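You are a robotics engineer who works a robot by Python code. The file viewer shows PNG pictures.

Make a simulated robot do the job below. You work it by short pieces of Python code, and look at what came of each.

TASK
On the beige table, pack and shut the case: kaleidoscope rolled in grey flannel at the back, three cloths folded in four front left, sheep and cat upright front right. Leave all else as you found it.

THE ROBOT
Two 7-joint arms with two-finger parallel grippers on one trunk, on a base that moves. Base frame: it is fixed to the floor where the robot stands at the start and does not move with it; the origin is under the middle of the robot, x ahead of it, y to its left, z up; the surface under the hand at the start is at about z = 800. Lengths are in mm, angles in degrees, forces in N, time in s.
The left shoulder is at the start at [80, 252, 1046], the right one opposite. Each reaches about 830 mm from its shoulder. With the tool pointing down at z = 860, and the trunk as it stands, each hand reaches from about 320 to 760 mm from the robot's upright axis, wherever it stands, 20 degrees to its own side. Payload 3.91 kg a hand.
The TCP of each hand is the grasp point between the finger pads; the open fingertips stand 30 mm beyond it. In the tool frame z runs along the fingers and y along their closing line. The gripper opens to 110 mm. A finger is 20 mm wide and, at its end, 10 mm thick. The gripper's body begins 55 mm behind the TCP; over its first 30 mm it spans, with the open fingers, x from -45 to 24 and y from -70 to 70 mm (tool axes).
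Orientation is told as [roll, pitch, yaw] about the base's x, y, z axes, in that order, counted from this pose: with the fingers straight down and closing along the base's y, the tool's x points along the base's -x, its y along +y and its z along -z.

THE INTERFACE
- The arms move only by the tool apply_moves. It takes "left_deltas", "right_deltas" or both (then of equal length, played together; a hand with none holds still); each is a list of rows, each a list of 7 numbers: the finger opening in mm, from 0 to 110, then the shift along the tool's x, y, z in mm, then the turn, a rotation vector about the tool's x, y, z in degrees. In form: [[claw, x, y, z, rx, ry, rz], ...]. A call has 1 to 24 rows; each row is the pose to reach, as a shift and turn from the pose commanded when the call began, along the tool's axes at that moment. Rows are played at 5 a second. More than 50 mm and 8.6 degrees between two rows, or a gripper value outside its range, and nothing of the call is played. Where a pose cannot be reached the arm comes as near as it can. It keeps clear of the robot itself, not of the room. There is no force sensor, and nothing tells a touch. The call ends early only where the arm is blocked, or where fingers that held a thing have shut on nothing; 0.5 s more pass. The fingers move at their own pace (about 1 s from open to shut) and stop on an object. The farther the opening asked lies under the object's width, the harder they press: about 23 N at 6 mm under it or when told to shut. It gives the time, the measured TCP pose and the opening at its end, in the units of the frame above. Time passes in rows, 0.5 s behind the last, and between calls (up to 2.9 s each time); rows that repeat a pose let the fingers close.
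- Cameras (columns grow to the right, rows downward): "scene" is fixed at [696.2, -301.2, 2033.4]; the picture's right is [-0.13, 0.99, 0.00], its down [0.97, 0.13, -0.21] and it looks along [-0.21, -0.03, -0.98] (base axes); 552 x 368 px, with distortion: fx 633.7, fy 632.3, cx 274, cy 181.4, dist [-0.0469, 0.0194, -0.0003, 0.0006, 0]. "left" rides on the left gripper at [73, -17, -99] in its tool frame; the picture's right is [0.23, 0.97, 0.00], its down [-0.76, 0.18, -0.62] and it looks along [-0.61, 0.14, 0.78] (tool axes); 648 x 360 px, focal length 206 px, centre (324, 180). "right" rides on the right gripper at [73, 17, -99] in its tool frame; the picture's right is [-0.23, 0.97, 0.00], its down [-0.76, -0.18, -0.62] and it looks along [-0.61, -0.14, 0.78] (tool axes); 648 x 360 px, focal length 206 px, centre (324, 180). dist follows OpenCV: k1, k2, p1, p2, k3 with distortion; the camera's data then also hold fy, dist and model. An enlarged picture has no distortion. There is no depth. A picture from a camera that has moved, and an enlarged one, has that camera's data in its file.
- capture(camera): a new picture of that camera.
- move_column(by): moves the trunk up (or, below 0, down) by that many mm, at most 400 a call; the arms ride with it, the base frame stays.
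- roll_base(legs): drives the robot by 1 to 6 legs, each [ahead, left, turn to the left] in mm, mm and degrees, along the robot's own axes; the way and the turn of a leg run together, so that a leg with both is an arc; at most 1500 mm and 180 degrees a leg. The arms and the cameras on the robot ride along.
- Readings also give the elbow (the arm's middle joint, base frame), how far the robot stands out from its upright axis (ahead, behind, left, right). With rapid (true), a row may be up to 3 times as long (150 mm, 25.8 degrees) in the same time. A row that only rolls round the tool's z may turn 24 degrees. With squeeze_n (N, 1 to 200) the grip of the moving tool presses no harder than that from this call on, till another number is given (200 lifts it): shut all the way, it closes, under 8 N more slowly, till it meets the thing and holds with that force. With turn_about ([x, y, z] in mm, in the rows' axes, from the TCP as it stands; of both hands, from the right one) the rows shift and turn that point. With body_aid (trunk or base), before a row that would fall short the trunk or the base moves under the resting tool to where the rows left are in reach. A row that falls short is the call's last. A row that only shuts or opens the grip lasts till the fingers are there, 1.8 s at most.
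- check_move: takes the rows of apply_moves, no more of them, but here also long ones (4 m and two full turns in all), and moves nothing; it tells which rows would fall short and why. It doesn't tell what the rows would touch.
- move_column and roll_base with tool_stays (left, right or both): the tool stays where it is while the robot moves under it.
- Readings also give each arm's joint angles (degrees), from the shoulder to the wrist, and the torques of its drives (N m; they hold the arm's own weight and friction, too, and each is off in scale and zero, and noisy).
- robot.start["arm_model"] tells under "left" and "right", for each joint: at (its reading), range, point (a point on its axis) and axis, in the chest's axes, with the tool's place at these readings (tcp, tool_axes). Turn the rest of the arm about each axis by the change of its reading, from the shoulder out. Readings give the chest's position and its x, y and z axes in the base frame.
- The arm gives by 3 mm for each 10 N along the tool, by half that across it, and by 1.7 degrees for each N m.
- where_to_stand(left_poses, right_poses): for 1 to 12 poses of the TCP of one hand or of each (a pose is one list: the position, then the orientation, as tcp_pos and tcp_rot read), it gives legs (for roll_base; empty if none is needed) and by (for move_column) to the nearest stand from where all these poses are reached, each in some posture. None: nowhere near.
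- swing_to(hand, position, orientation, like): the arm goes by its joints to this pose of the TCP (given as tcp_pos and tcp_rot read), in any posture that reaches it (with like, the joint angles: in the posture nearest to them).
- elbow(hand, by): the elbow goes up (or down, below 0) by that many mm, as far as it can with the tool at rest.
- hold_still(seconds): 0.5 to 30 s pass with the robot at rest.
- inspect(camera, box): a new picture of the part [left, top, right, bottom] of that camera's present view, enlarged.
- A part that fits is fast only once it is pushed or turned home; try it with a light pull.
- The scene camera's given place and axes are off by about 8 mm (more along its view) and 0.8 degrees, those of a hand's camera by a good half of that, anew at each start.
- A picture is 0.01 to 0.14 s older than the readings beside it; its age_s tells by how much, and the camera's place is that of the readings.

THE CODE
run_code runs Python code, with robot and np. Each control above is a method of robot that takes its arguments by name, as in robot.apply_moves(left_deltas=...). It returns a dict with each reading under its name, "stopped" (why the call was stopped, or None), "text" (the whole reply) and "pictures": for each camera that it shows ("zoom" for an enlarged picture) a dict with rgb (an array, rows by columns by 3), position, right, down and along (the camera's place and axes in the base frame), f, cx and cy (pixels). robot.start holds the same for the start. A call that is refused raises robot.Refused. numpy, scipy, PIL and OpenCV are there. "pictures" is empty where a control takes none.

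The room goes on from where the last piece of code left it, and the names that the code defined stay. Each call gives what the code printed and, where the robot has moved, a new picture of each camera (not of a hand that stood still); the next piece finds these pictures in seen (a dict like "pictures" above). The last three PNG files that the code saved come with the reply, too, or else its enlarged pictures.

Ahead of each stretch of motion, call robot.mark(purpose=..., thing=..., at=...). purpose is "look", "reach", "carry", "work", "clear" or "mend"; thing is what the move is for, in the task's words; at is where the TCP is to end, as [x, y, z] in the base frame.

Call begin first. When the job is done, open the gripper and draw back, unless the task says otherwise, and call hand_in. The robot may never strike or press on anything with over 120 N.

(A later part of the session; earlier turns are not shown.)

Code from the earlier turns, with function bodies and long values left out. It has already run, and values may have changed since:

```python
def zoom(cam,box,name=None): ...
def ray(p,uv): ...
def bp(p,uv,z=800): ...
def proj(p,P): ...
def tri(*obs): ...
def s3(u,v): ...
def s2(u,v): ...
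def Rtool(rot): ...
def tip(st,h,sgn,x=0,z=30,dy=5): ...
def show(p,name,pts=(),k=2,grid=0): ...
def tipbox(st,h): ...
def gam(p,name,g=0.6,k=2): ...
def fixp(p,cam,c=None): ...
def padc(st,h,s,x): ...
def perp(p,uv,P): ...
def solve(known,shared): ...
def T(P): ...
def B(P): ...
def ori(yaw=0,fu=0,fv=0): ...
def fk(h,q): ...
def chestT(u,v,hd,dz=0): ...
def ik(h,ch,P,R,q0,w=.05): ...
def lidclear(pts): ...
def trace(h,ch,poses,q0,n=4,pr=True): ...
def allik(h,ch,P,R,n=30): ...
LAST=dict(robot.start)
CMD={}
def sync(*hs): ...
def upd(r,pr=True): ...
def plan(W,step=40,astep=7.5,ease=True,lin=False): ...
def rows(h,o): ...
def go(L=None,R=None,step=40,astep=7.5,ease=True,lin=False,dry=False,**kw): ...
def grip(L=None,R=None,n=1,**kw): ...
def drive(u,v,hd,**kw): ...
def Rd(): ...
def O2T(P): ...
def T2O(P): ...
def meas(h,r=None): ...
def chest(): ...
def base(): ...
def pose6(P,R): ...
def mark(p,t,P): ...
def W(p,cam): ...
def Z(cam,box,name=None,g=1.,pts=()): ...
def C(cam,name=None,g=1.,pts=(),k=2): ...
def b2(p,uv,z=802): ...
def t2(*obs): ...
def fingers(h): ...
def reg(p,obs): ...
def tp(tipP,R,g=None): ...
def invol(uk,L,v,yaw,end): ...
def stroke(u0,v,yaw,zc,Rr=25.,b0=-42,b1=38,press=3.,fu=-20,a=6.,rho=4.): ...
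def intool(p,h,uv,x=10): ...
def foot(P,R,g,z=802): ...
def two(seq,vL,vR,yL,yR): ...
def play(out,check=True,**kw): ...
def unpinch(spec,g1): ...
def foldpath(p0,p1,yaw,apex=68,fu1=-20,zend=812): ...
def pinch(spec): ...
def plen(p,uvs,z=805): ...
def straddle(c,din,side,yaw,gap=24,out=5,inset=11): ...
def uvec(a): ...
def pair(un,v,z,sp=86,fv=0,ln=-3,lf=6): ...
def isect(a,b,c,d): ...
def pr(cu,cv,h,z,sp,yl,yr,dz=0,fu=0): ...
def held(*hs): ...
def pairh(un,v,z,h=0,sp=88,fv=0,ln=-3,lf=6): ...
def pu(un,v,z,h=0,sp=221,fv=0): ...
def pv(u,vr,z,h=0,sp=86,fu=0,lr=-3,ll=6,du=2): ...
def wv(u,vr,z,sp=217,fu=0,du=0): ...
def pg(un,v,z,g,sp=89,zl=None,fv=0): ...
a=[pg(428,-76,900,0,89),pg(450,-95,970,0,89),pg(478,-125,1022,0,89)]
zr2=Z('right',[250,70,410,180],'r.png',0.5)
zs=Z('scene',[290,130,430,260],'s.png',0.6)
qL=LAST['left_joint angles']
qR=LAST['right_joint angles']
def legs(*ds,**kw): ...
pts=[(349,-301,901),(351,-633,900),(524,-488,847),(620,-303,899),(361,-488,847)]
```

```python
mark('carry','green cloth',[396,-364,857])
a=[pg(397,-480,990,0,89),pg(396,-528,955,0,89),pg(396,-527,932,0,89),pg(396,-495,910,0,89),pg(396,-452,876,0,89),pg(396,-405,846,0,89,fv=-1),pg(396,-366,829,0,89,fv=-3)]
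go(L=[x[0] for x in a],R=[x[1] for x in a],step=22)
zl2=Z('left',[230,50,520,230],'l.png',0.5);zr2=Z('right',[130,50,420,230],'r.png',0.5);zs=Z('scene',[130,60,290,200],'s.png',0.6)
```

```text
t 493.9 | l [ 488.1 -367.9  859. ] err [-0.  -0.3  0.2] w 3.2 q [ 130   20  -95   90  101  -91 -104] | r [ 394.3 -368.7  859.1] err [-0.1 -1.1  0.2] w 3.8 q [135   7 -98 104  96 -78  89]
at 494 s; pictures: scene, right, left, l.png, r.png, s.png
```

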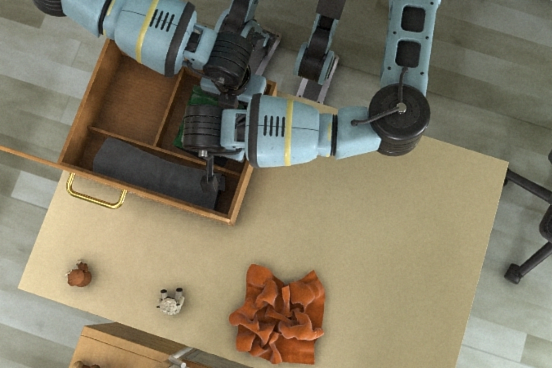

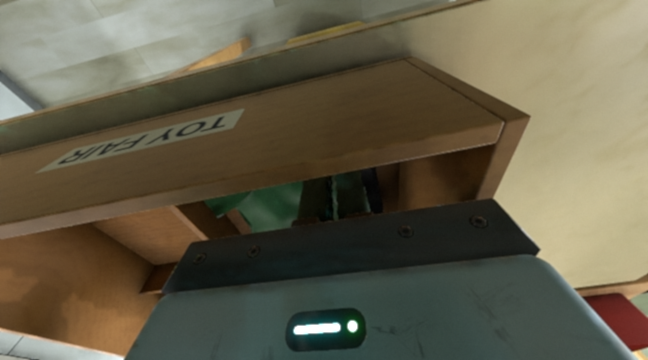

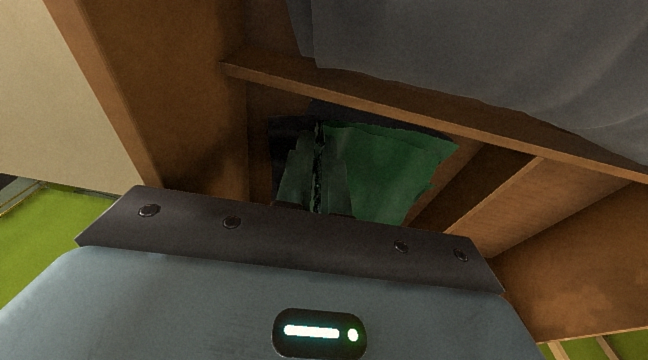

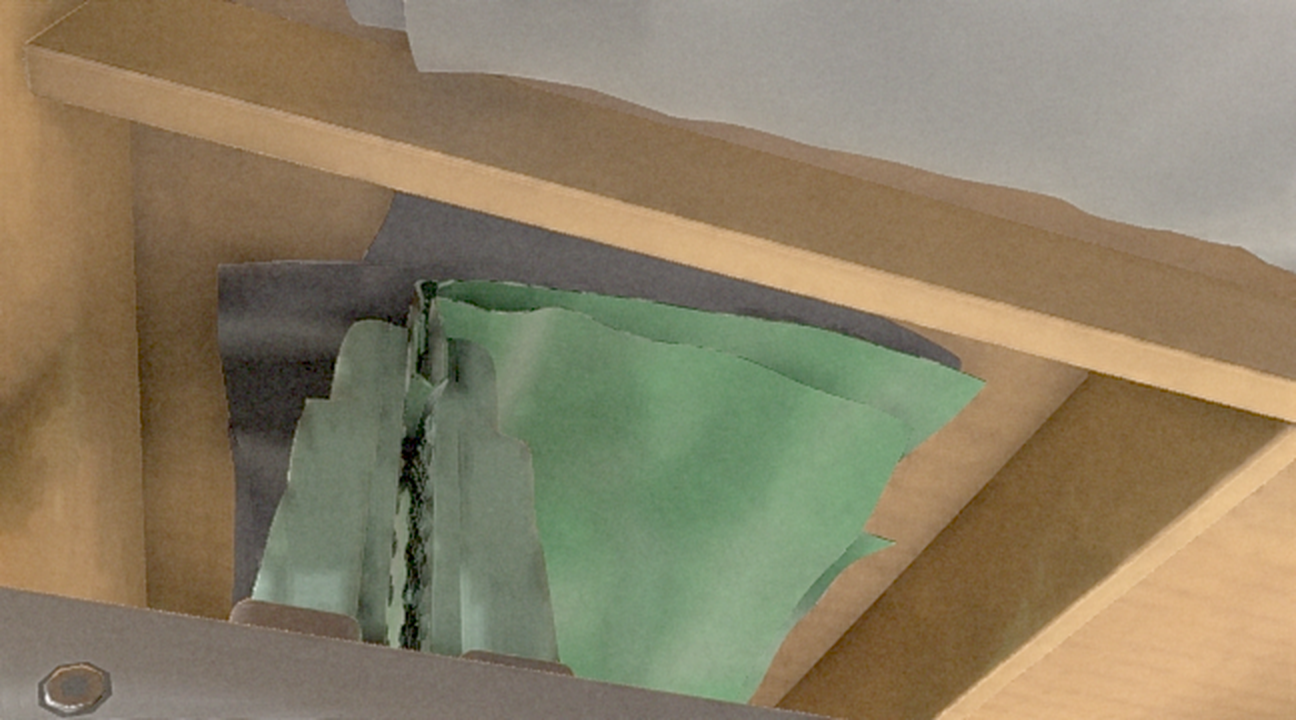

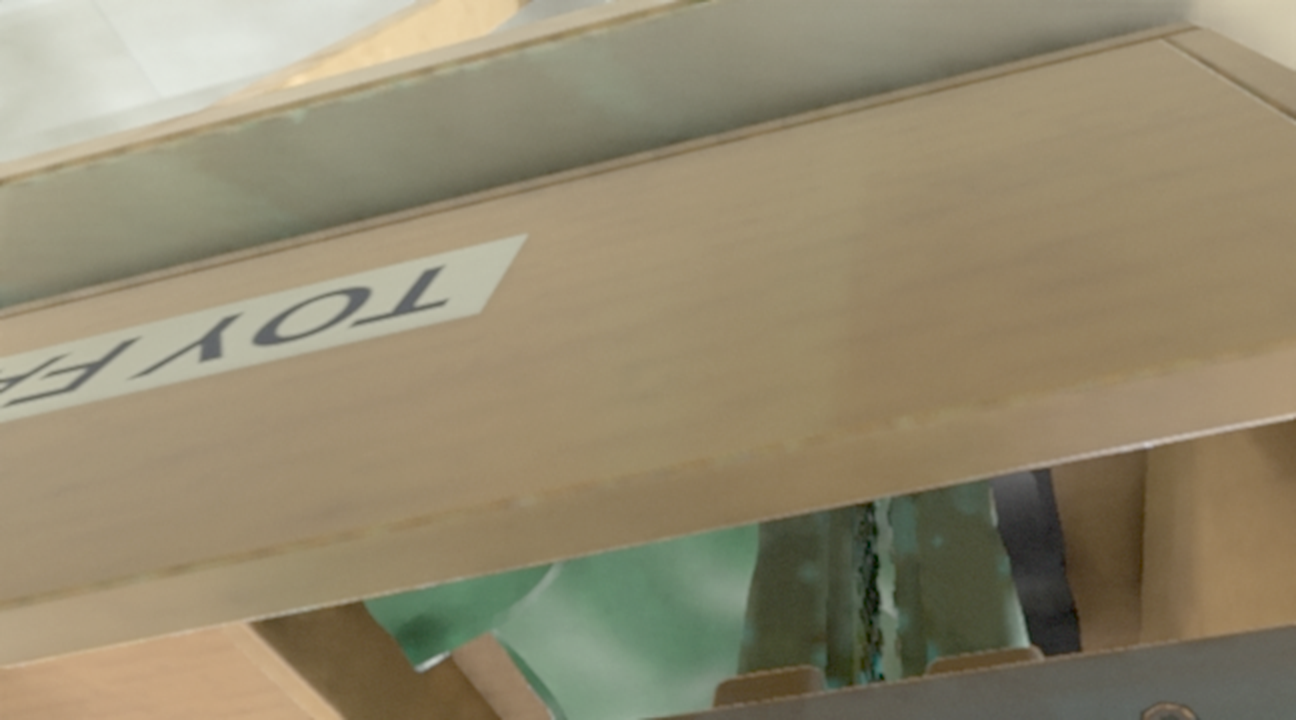

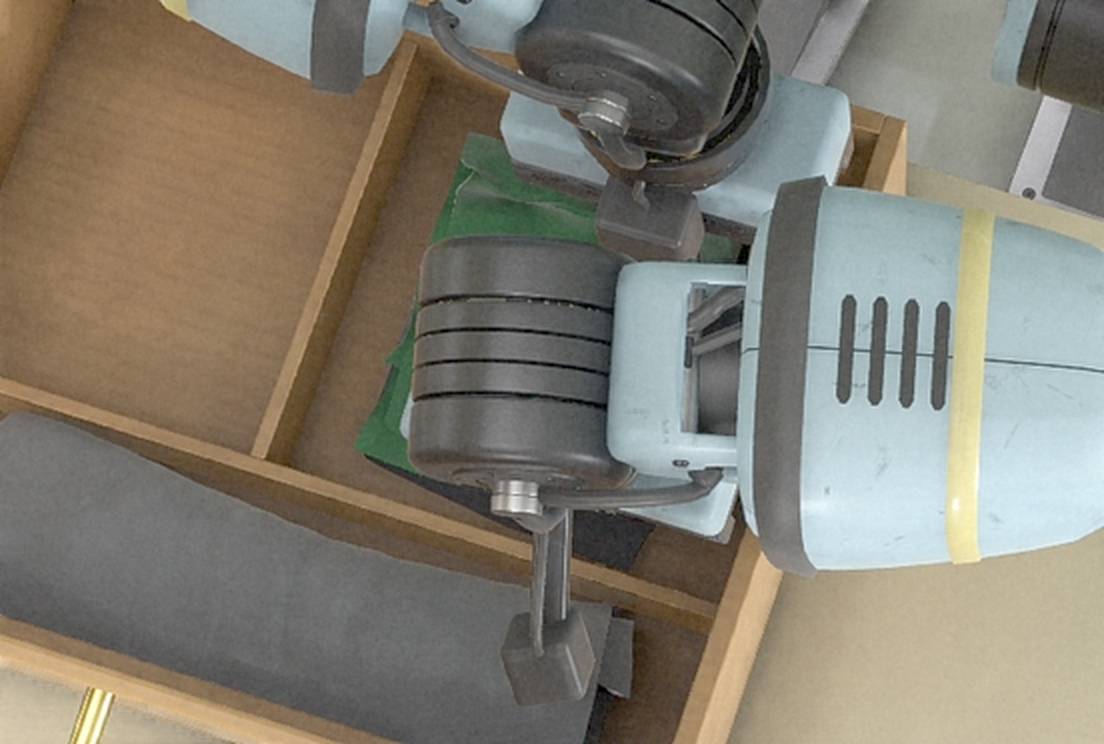

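```python
for p in [(985,380),(893,541),(910,425),(440,282)]: print(b2(zl2,p,818))
mark('clear','green cloth',[396,-360,965])
unpinch({'left':[0,12,0],'right':[0,12,0]},26)
a=[pg(396,-346,838,26,89,fv=-3),pg(396,-345,862,26,90,fv=-2),pg(400,-345,935,28,92)]
go(L=[x[0] for x in a],R=[x[1] for x in a],step=26)
zl2=Z('left',[220,30,460,200],'l.png',0.5);zr2=C('right','r.png',0.5);zs=Z('scene',[130,60,290,200],'s.png',0.6)
```

```text
[ 506.1 -467.9  818. ]
[ 465.3 -476.1  818. ]
[ 493.6 -461.4  818. ]
[ 499.1 -368.3  818. ]
t 495.0 | l [ 488.3 -355.8  859.2] err [ 0.2 -0.2  0.4] w 26.2 q [ 130   22  -95   92  100  -91 -104] | r [ 394.2 -356.1  858.9] err [-0.2 -0.5 -0. ] w 25.9 q [135   5 -98 102  96 -78  90]
t 496.5 | l [ 495.3 -345.   965.2] err [ 0.1 -0.   0.4] w 26.2 q [ 139   23  -89   88  109  -99 -107] | r [ 398.8 -346.   965.2] err [ 0.4 -1.   0.2] w 28.9 q [145   2 -90  94 108 -89  85]
at 497 s; pictures: scene, right, left, l.png, r.png, s.png
```

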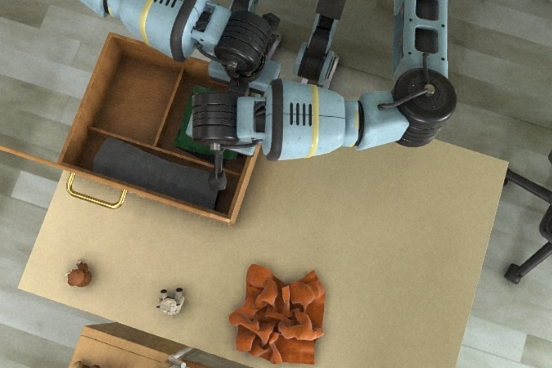

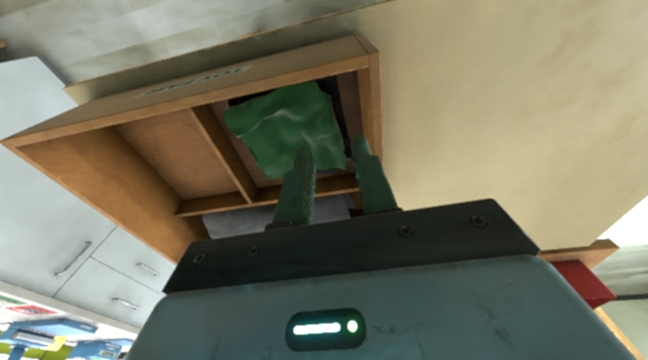

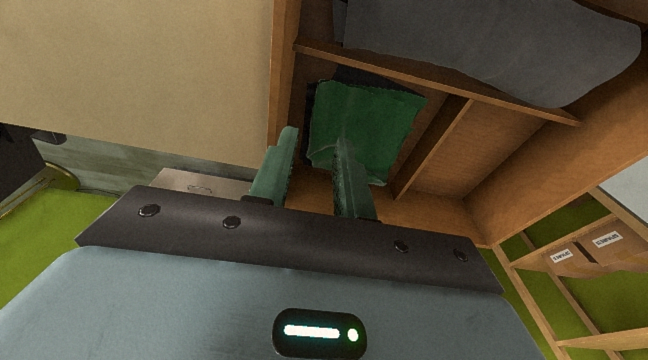

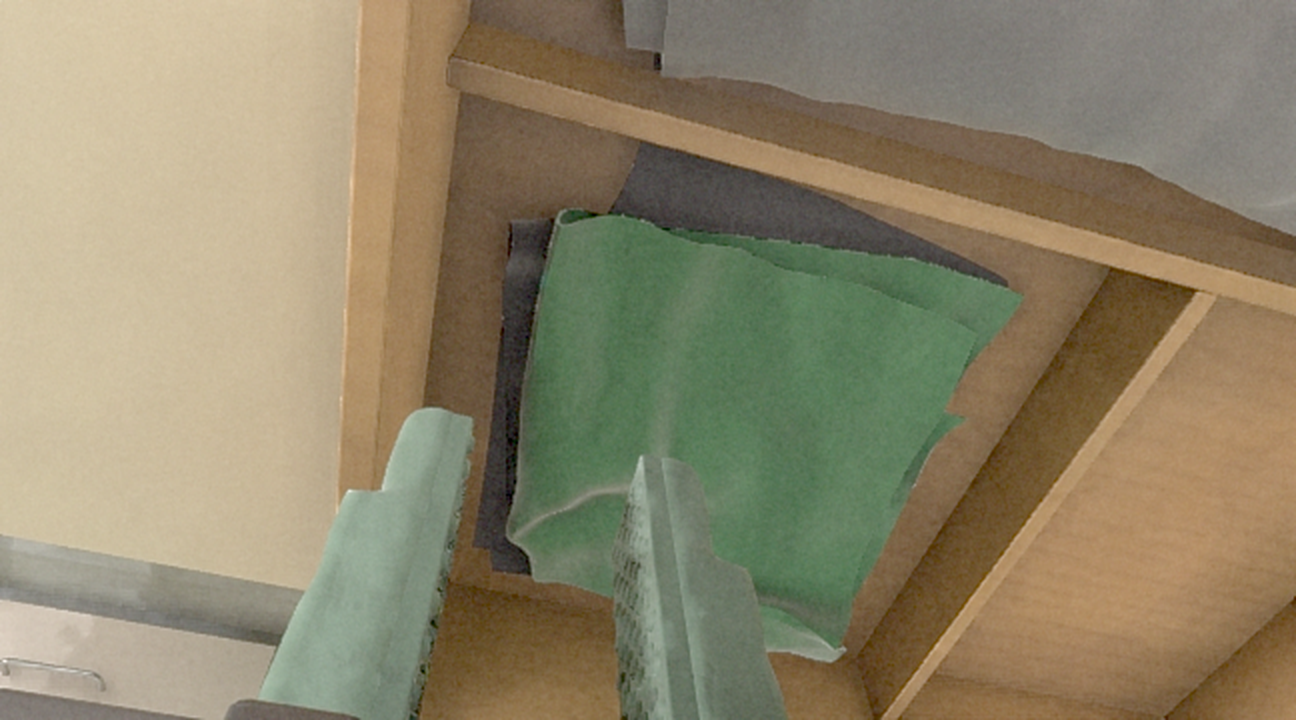

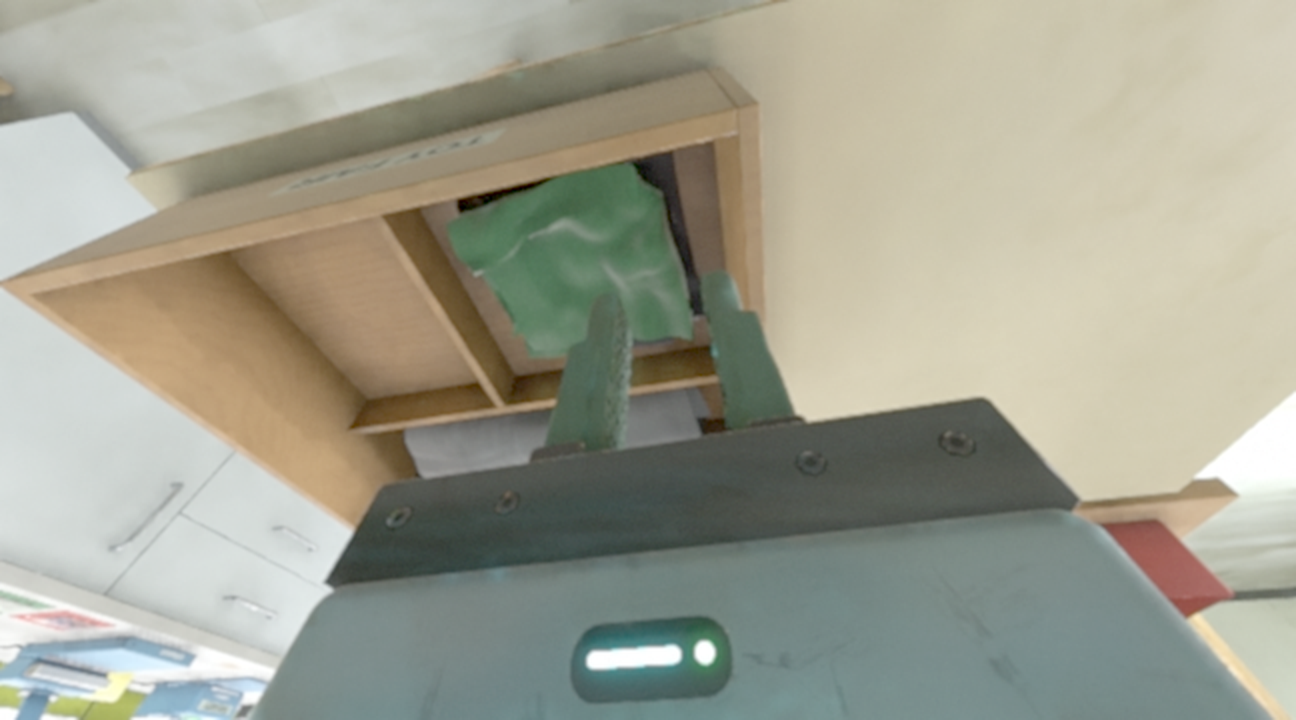

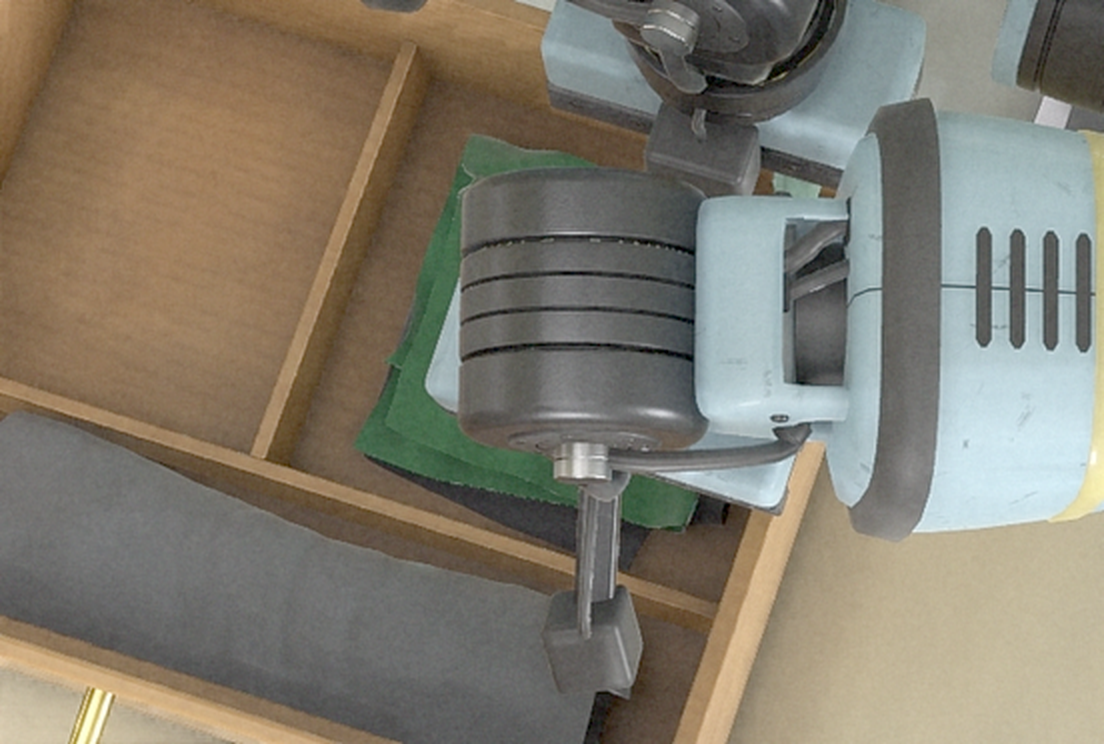

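```python
zs=Z('scene',[210,255,350,368],'s.png',0.75,pts=[(657,-130,803),(835,-85,803),(683,-240,803)])
```

```text
at 497 s; pictures: s.png
```

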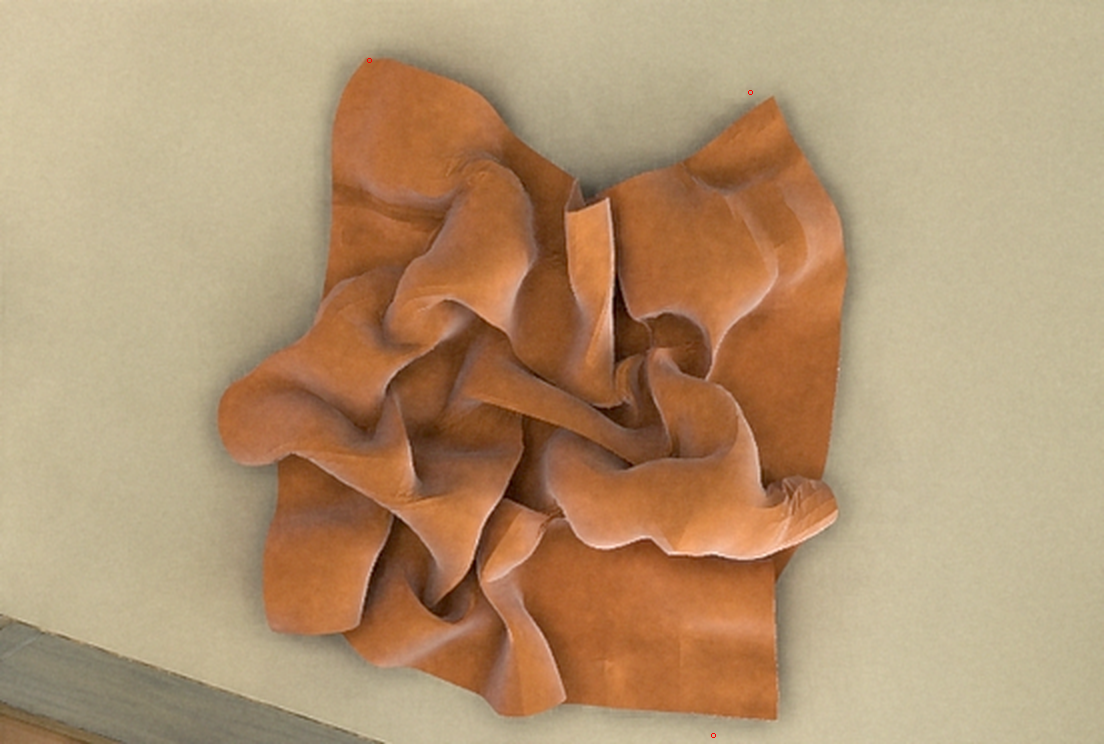

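```python
for p in [(772,97),(800,150),(835,205),(846,265),(838,380),(825,470),(775,570),(777,718),(690,160),(620,183),(680,712)]: print(p,b2(zs,p,805))
qL=LAST['left_joint angles'];qR=LAST['right_joint angles']
for st in [(50,-70,-4),(55,-40,0),(60,-30,-8)]:
    print(st); ch=chestT(*st)
    trace('right',ch,[tp([672,-122,900],ori(-40,-6))[:2],tp([672,-122,802],ori(-40,0))[:2],tp([430,-170,830],ori(-45))[:2],tp([395,-60,810],ori(0,3))[:2]],qR)
    trace('left',ch,[tp([640,-90,802],ori(-70,0))[:2],tp([395,125,810],ori(0,3))[:2]],qL)
```

```text
(772, 97) [ 656.3 -123.6  805. ]
(800, 150) [ 668.5 -111.1  805. ]
(835, 205) [680.6 -96.6 805. ]
(846, 265) [696.1 -88.4 805. ]
(838, 380) [728.4 -80.8 805. ]
(825, 470) [753.9 -76.8 805. ]
(775, 570) [785.3 -82.1 805. ]
(777, 718) [824.5 -69.2 805. ]
(690, 160) [ 681.4 -141.   805. ]
(620, 183) [ 694.2 -158.5  805. ]
(680, 712) [831.6 -96.2 805. ]
(50, -70, -4)
right [ 669. -122.  930.] err 0.0 [ 137.    5. -100.   63.  101.  -85.   93.] elb [ 439. -348. 1119.] lid 111
right [ 672. -122.  832.] err 0.0 [ 127.    2. -103.   55.  101.  -82.   88.] elb [ 447. -329. 1062.] lid 97
right [ 430. -170.  860.] err 0.0 [ 138.   27. -104.  124.   97.  -77.  136.] elb [ 406. -470. 1117.] lid 218
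right [397. -60. 840.] err 0.0 [ 132.    7. -101.  115.   97.  -77.  102.] elb [ 442. -360. 1093.] lid 202
left [640. -90. 832.] err 0.0 [ 129.    8. -104.   70.  100.  -80.   -6.] elb [ 482.  170. 1072.] lid 205
left [397. 125. 840.] err 2.2 [ 141.   56. -113.  142.   93.  -77.   87.] elb [ 369.  423. 1099.] lid 479
(55, -40, 0)
right [ 669. -122.  930.] err 0.0 [ 138.   17. -101.   75.  101.  -84.   96.] elb [ 453. -360. 1124.] lid 103
right [ 672. -122.  832.] err 0.0 [ 129.   14. -104.   69.  100.  -80.   93.] elb [ 465. -346. 1070.] lid 85
right [ 430. -170.  860.] err 0.0 [ 139.   38. -105.  132.   95.  -78.  137.] elb [ 409. -471. 1112.] lid 216
right [397. -60. 840.] err 0.0 [ 133.   16. -102.  124.   96.  -77.  105.] elb [ 460. -357. 1095.] lid 189
left [640. -90. 832.] err 0.0 [ 128.   -4. -104.   58.  102.  -81.   -9.] elb [ 465.  161. 1066.] lid 205
left [397. 125. 840.] err 0.0 [ 142.   43. -113.  138.   95.  -73.   91.] elb [ 388.  420. 1119.] lid 481
(60, -30, -8)
right [ 669. -122.  930.] err 0.0 [ 137.    5. -100.   64.  101.  -84.   90.] elb [ 428. -337. 1120.] lid 118
right [ 672. -122.  832.] err 0.0 [ 127.    2. -103.   57.  101.  -81.   86.] elb [ 438. -319. 1062.] lid 103
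right [ 430. -170.  860.] err 0.0 [ 138.   29. -104.  126.   96.  -77.  131.] elb [ 380. -467. 1115.] lid 228
right [397. -60. 840.] err 0.0 [ 133.    9. -101.  119.   97.  -77.   99.] elb [ 428. -361. 1094.] lid 211
left [640. -90. 832.] err 0.0 [ 129.    9. -104.   72.  100.  -79.   -0.] elb [ 507.  184. 1075.] lid 205
left [397. 125. 840.] err 16.7 [ 141.   51. -113.  142.   94.  -76.   96.] elb [ 430.  417. 1105.] lid 467
at 497 s; pictures: none, as the robot has not moved
```

```python
mark('reach','orange cloth',[672,-116,885])
h=np.radians(base()[2])
def Lg(du,dv,t=0,hh=None):
    hh=h if hh is None else hh
    return [float(du*np.cos(hh)+dv*np.sin(hh)),float(-du*np.sin(hh)+dv*np.cos(hh)),float(t)]
r=robot.roll_base(legs=[Lg(10,110),Lg(76,198,3,h+np.radians(1.5))]); upd(r,False); sync(); upd(r); print(base())
pL=CMD['left'][0];pR=CMD['right'][0]
go(L=[tp([585,30,930],ori(-150,4),34),tp([580,60,915],ori(-110,2),40),tp([580,60,905],ori(-70,0),44)],
   R=[tp([540,-75,925],ori(-12,-3),34),tp([630,-108,895],ori(-30,-3),38),tp([670,-116,860],ori(-43,0),40)],step=36,astep=8)
zr=Z('right',[220,50,440,200],'r.png',0.7);zl=C('left','l.png',0.7)
```

```text
t 500.4 stopped None
  left [577.7 -15.2 964.9] err [0. 0. 0.] w 26.2 q [ 139.   23.  -89.   88.  109.  -99. -107.] elb [ 461.  259. 1111.]
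  right [481.3 -21.3 965.1] err [0. 0. 0.] w 28.9 q [145.   2. -90.  94. 108. -89.  85.] elb [ 434. -327. 1150.]
[ 54.5 -75.6  -3.3]
t 503.9 | l [579.9  60.2 934.6] err [-0.1  0.2 -0.4] w 44.3 q [ 144   36 -101  101  106  -88   -4] | r [ 670.1 -116.   890.2] err [ 0.1 -0.   0.2] w 40.8 q [ 134    3 -100   57  104  -88   93]
at 504 s; pictures: scene, right, left, r.png, l.png
```

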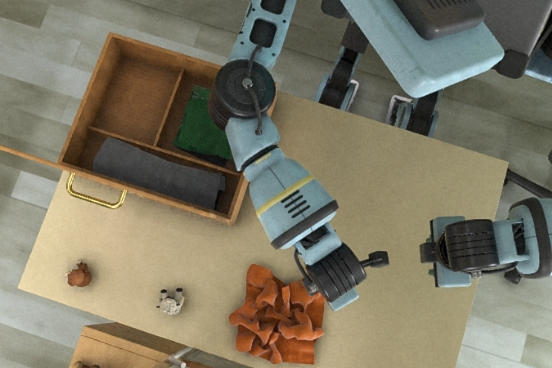

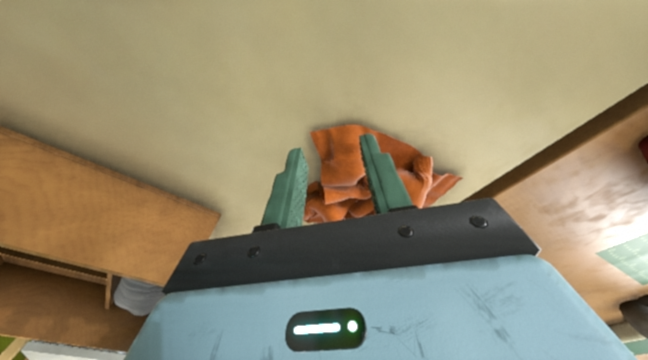

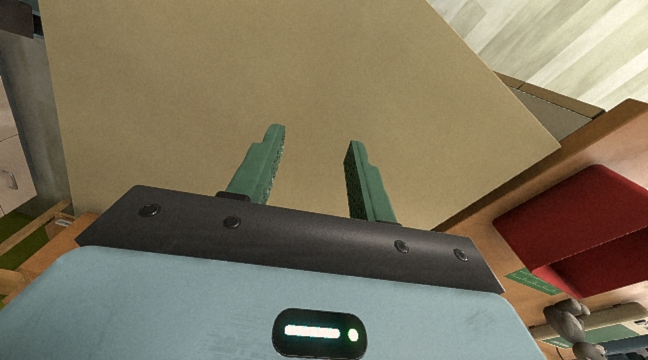

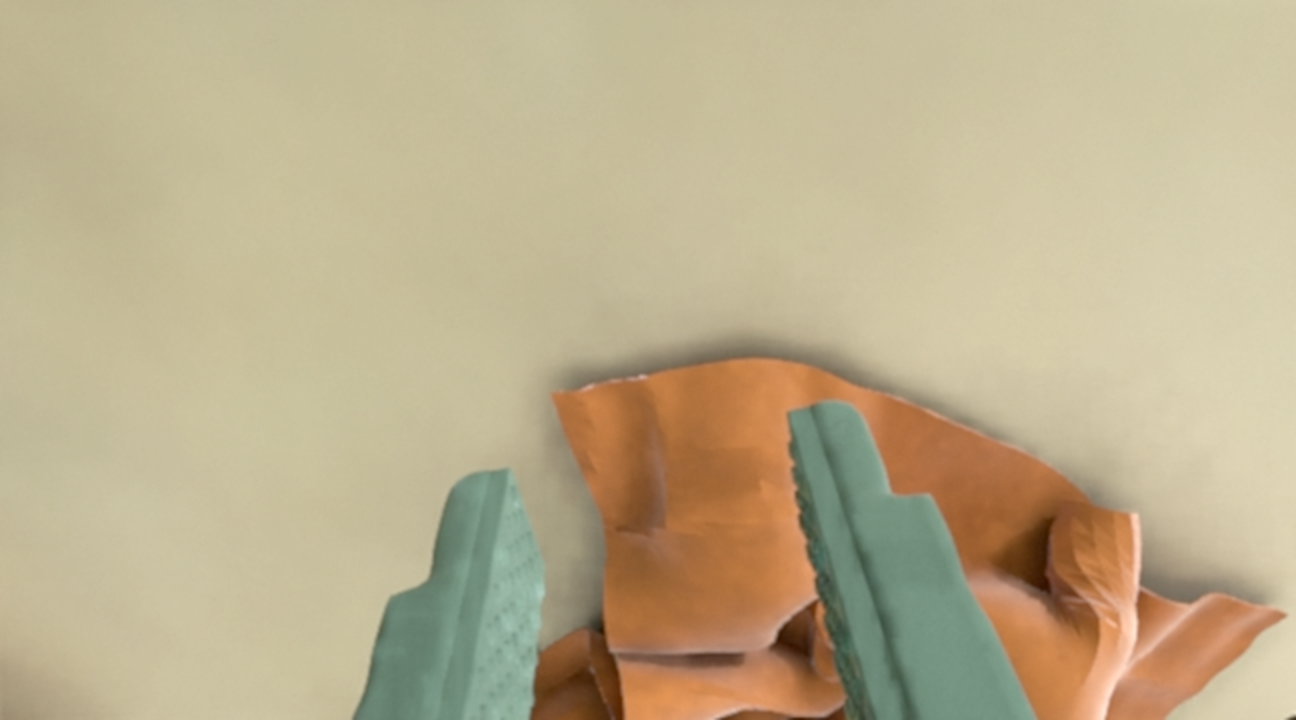

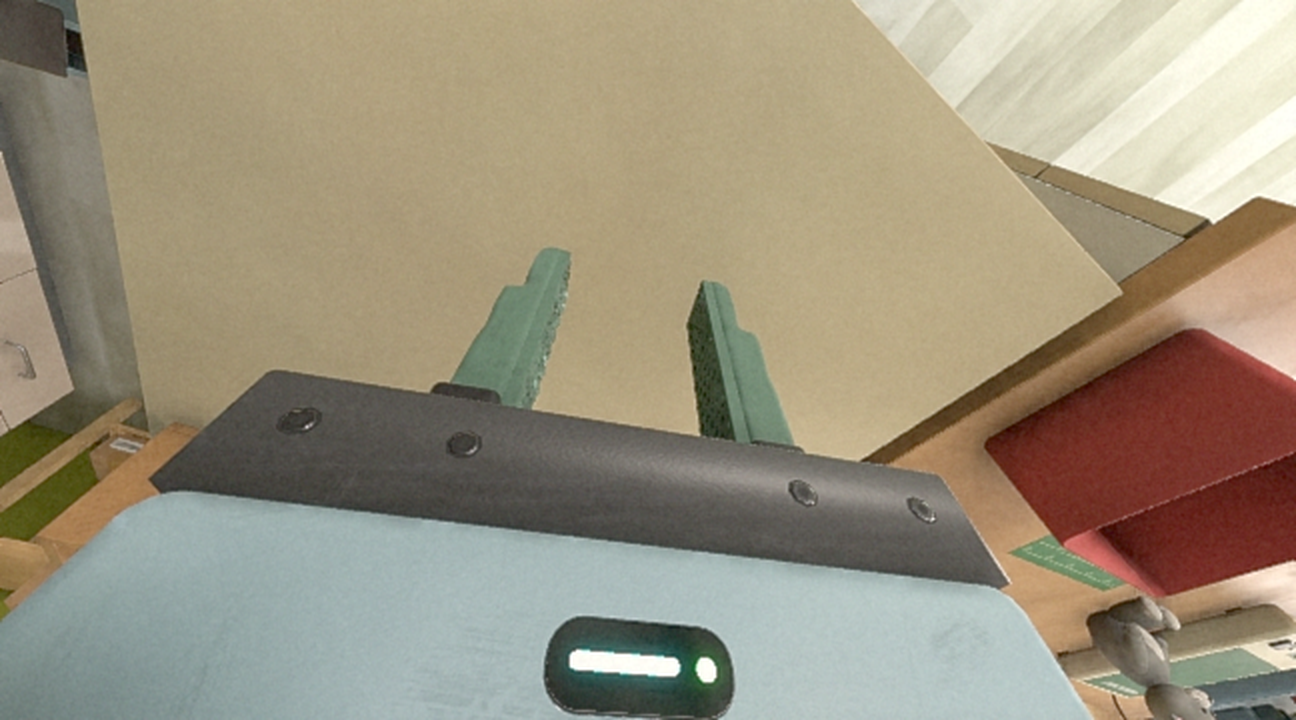

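```python
print(t2((zr,(553,394)),(zs,(772,97))),t2((zr,(1287,614)),(zs,(777,718))),t2((zr,(750,358)),(zs,(835,205))),t2((zr,(603,525)),(zs,(690,160))))
for p in [(553,394),(645,376),(750,358),(850,382),(603,525)]: print(b2(zr,p,804),b2(zr,p,812))
pl=C('left'); print(b2(pl,(1123,293),801), b2(pl,(145,425),801),b2(pl,(78,0),801))
```

```text
(array([ 655.9, -125.5,  825.7]), [2.2, 2.2]) (array([822.2, -76.8, 814.9]), [6.9, 6.9]) (array([680.3, -99.5, 826.1]), [2.1, 2.1]) (array([ 679.8, -143.3,  825. ]), [3.2, 3.2])
[ 658.3 -136.   804. ] [ 656.8 -132.6  812. ]
[ 671.6 -122.2  804. ] [ 669.4 -119.4  812. ]
[ 686.6 -107.3  804. ] [ 683.8 -105.1  812. ]
[706.5 -99.9 804. ] [702.8 -98.  812. ]
[ 684.2 -156.5  804. ] [ 681.5 -152.2  812. ]
[867.7 175.4 801. ] [ 329.5 -322.3  801. ] [334.1  -0.5 801. ]
at 504 s; pictures: none, as the robot has not moved
```

```python
go(R=[tp([679,-120,834],ori(-44,0),42)],step=20)
zr2=Z('right',[220,50,440,200],'r.png',0.7)
```

```text
t 504.7 | r [ 678.2 -120.4  864. ] err [-0.8 -0.4  0. ] w 40.8 q [ 132    2 -100   55  102  -86   92]
at 505 s; pictures: scene, right, r.png
```

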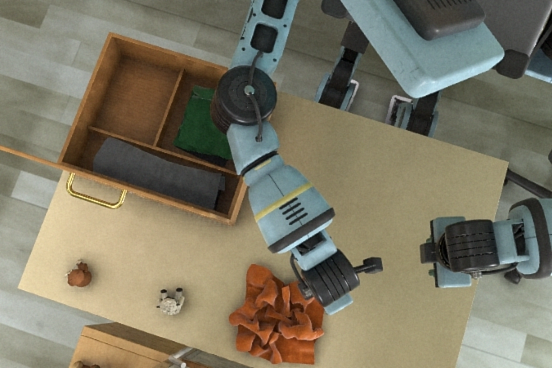

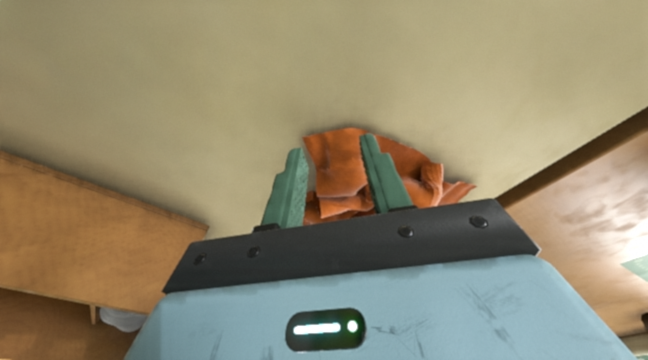

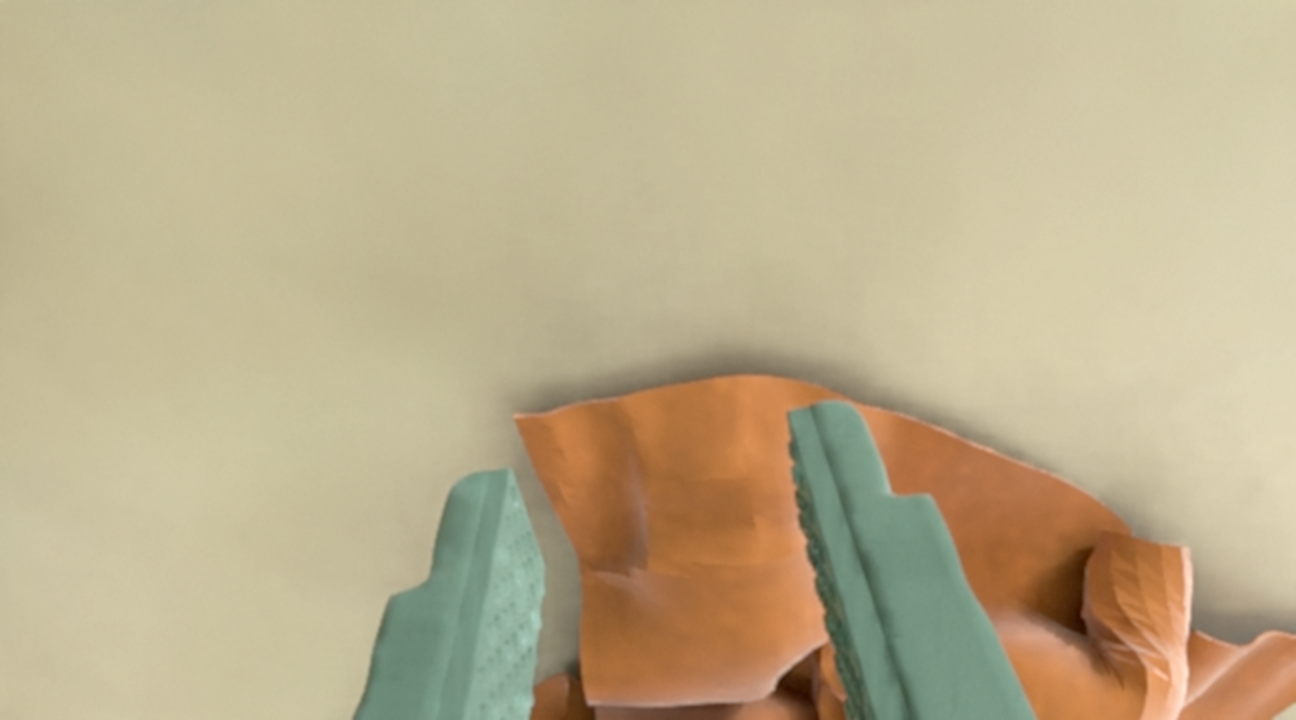

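```python
print(t2((zr,(553,394)),(zr2,(514,416))),t2((zr,(750,358)),(zr2,(748,374))),t2((zr,(603,525)),(zr2,(581,568))),t2((zr,(1138,514)),(zr2,(1190,548))),t2((zr,(608,651)),(zr2,(585,704))))
print(meas('right'))
```

```text
(array([ 655.6, -130.2,  817.3]), [0.1, 0.1]) (array([ 687.8, -107.8,  802.1]), [0.5, 0.5]) (array([ 678.6, -146.7,  822.1]), [0.5, 0.5]) (array([764.9, -84.4, 821.9]), [0.3, 0.3]) (array([ 695. , -170.2,  827.1]), [0.2, 0.2])
(array([ 678.2, -120.4,  864. ]), array([[-0.7,  0.7, -0. ],
       [ 0.7,  0.7, -0. ],
       [ 0. , -0. , -1. ]]))
at 505 s; pictures: none, as the robot has not moved
```

```python
go(R=[tp([674,-128,824],ori(-46,0),36),tp([673,-128,801.8],ori(-46,0),36)],step=18)
pinch({'right':[0,0,0]})
if held('right'):
    mark('work','orange cloth',[430,-165,860])
    go(R=[tp([655,-130,828],ori(-46)),tp([540,-148,845],ori(-48)),tp([430,-165,830],ori(-50))],step=32)
zs=Z('scene',[220,130,460,368],'s.png',0.75)
```

```text
t 505.5 | r [ 672.9 -127.5  834.2] err [-0.1  0.5  2.4] w 35.6 q [ 130    4 -103   59  102  -83   96]
t 513.5 | r [ 672.2 -127.5  834.3] err [-0.8  0.5  2.5] w 3.0 q [ 130    4 -103   59  101  -83   96]
t 516.0 | r [ 429.6 -165.   860.2] err [-0.4  0.   0.2] w 2.4 q [ 141   26 -103  125   99  -77  143]
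at 516 s; pictures: scene, right, s.png
```

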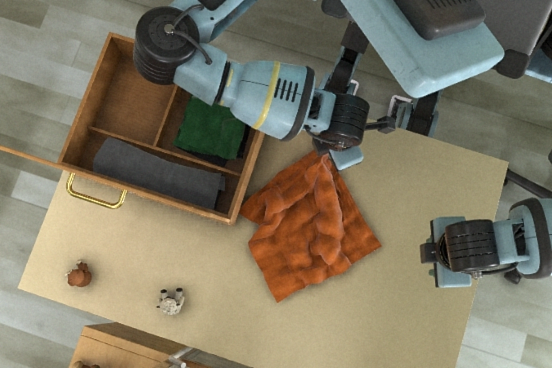

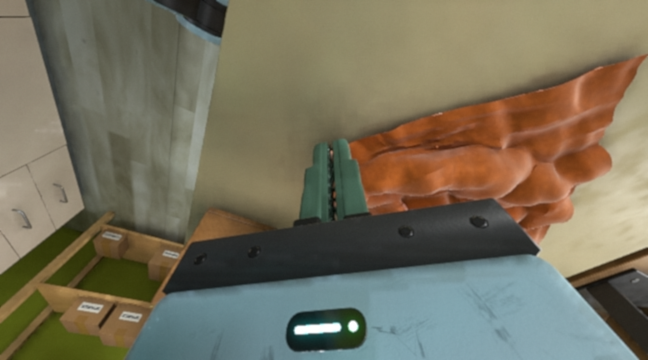

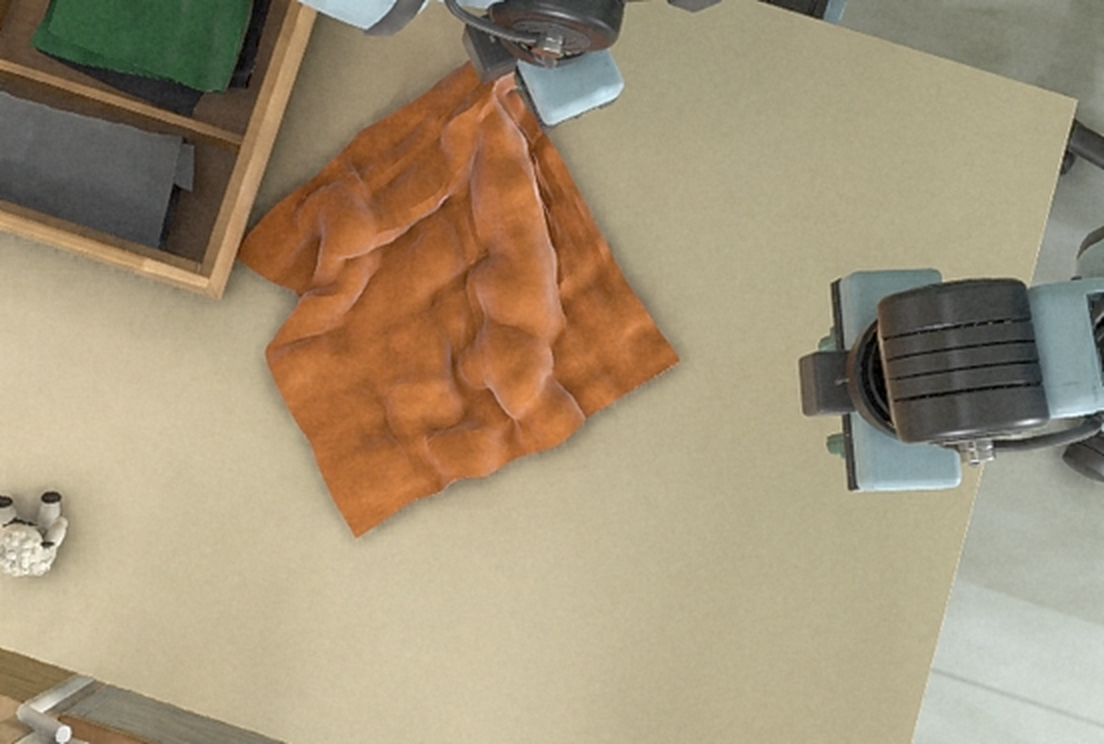

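```python
cr=C('right')
c=b2(zs,(680,360),804); print(c,b2(cr,(1293,108),804),t2((zs,(680,360)),(cr,(1293,108))),b2(zs,(620,270),804),b2(zs,(585,418),804))
e=c-b2(zs,(600,240),804); e/=np.linalg.norm(e); hd=np.degrees(np.arctan2(e[1],e[0])); print(hd)
n=np.array([e[1],-e[0],0])
p=c-22*e+11*n+[0,-4,0]; print(p)
mark('reach','orange cloth',[p[0],p[1],832])
go(L=[tp([585,20,885],ori(-62),44),tp([p[0],p[1],838],ori(hd-90),44)],step=32)
zl=Z('left',[200,40,440,200],'l.png',0.7)
```

```text
[570.4 -12.1 804. ] [582.6 -19.  804. ] (array([572.9, -17.8, 811.7]), [4.8, 4.8]) [527.7 -64.1 804. ] [623.5 -58.2 804. ]
50.5285056295088
[564.9 -40.1 804. ]
t 517.6 | l [564.2 -40.4 868.6] err [-0.7 -0.3  0.6] w 44.3 q [ 140   21 -105   97  104  -79   37]
at 518 s; pictures: scene, left, l.png
```

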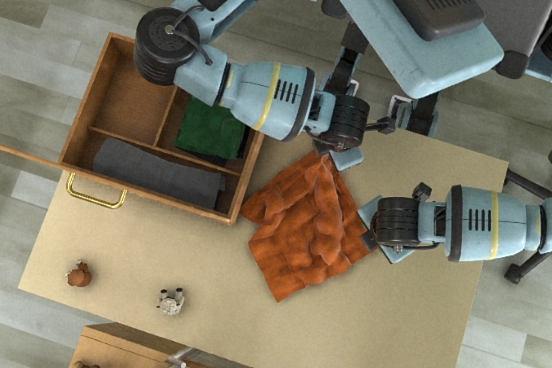

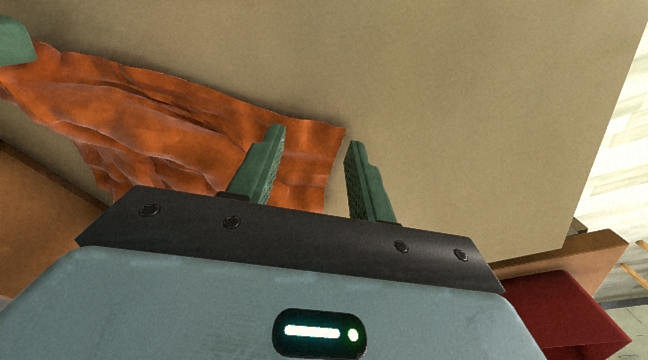

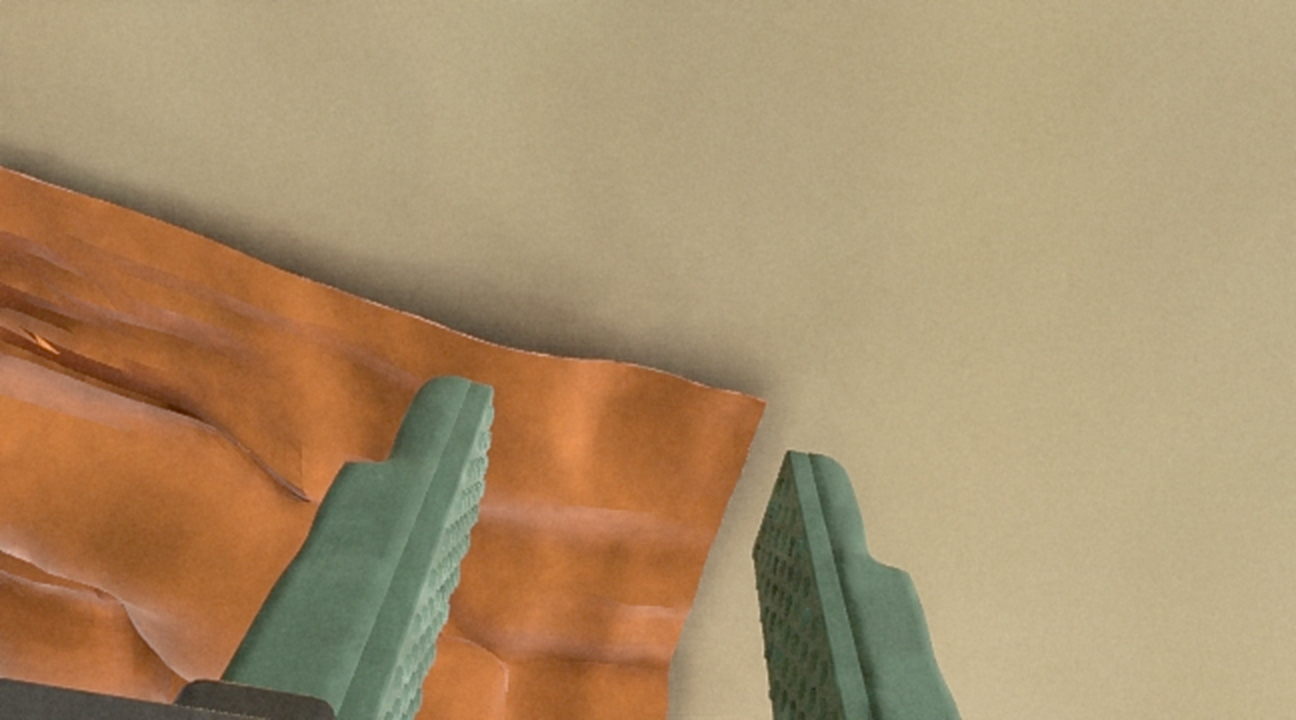

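```python
c=b2(zl,(766,402),803); c2=b2(zl,(400,311),808); c3=b2(zl,(668,660),803); print(c,c2,c3,t2((zl,(766,402)),(cr,(1293,108))))
e=c-c2; e[2]=0; e/=np.linalg.norm(e); hd=np.degrees(np.arctan2(e[1],e[0])); print(hd); n=np.array([e[1],-e[0],0])
p=c-22*e+10*n; print(p)
go(L=[tp([p[0],p[1],818],ori(hd-90),39),tp([p[0],p[1],800.3],ori(hd-90),39)],R=[tp([440,-155,826],ori(-48)),tp([446,-148,822],ori(-46))],step=20)
pinch({'left':[0,0,0]})
zl=Z('left',[200,40,440,200],'l.png',0.7)
```

```text
[579.4 -20.9 803. ] [533.4 -70.5 808. ] [628.5 -66.2 803. ] (array([577.5, -20.6, 807.8]), [0.4, 0.4])
47.21407825086951
[571.8 -43.8 803. ]
t 518.6 | l [571.7 -45.  833.2] err [-0.1 -1.2  2.9] w 39.4 q [ 136   20 -106   95  100  -77   33] | r [ 445.7 -147.3  851.7] err [-0.3  0.7 -0.3] w 2.4 q [ 139   23 -103  120   99  -77  138]
t 526.6 | l [571.2 -44.5 834.2] err [-0.6 -0.8  3.9] w 7.8 q [ 136   20 -106   96  100  -76   33]
at 527 s; pictures: scene, right, left, l.png
```

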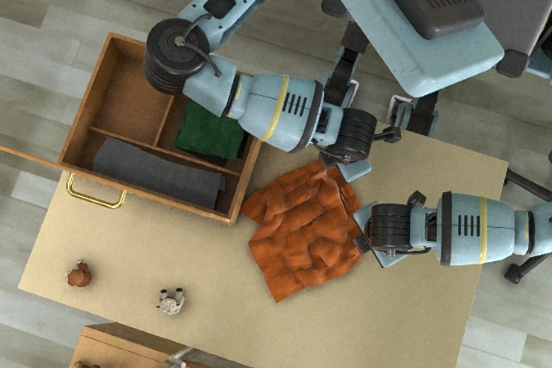

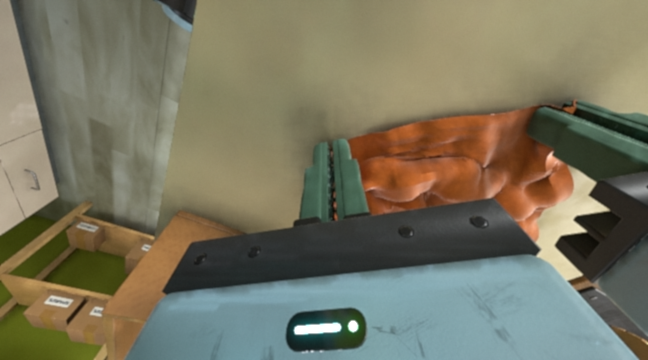

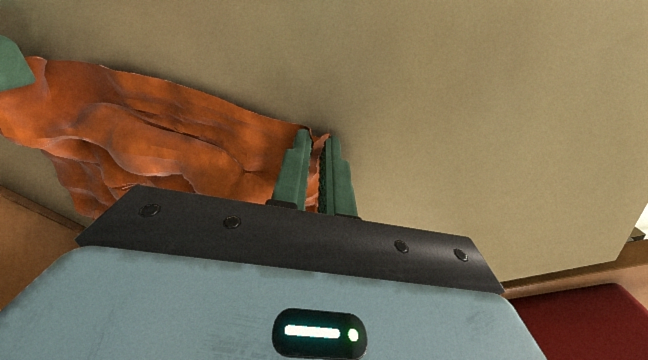

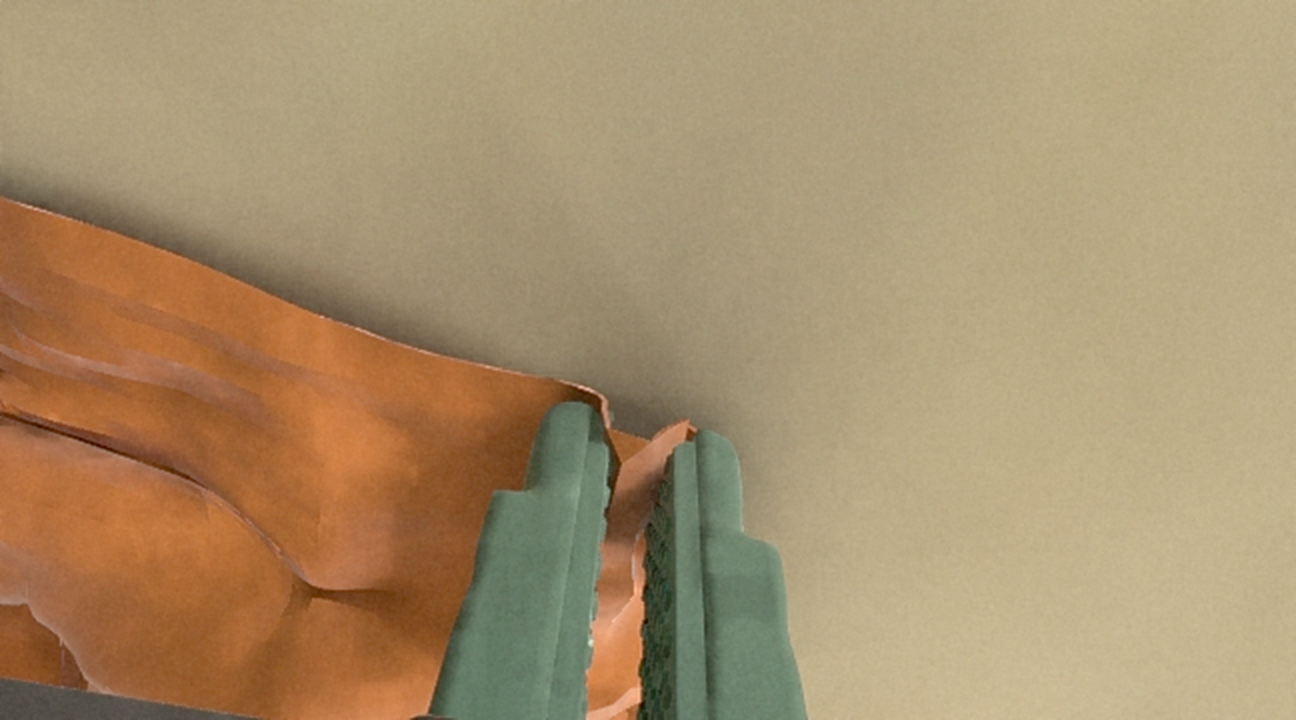

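```python
mark('work','orange cloth',[600,-80,1085])
def pw(cu,cv,h,z,sp,yl,yr,fu=0): return pr(cu,cv,h,z,sp,yl-h,yr-h,fu=fu)
a=[pw(514,-90,44,860,163,-39,-42),pw(545,-55,65,960,166,-21,-22,-3),pw(600,0,90,1056,169,0,0,-6)]
go(L=[x[0] for x in a],R=[x[1] for x in a],step=30)
zl=Z('left',[20,40,360,190],'l.png',0.6);zr=Z('right',[290,30,648,190],'r.png',0.6);zs=Z('scene',[290,180,490,330],'s.png',0.7)
```

```text
t 529.5 | l [ 596.5   84.2 1086.4] err [-0.3 -0.3  0.6] w 2.2 q [ 158   34  -97   88  113 -100   58] | r [ 596.2  -84.6 1086.4] err [-0.7 -0.1  0.6] w 2.4 q [ 152    3  -88   65  109 -102   62]
at 531 s; pictures: scene, right, left, l.png, r.png, s.png
```

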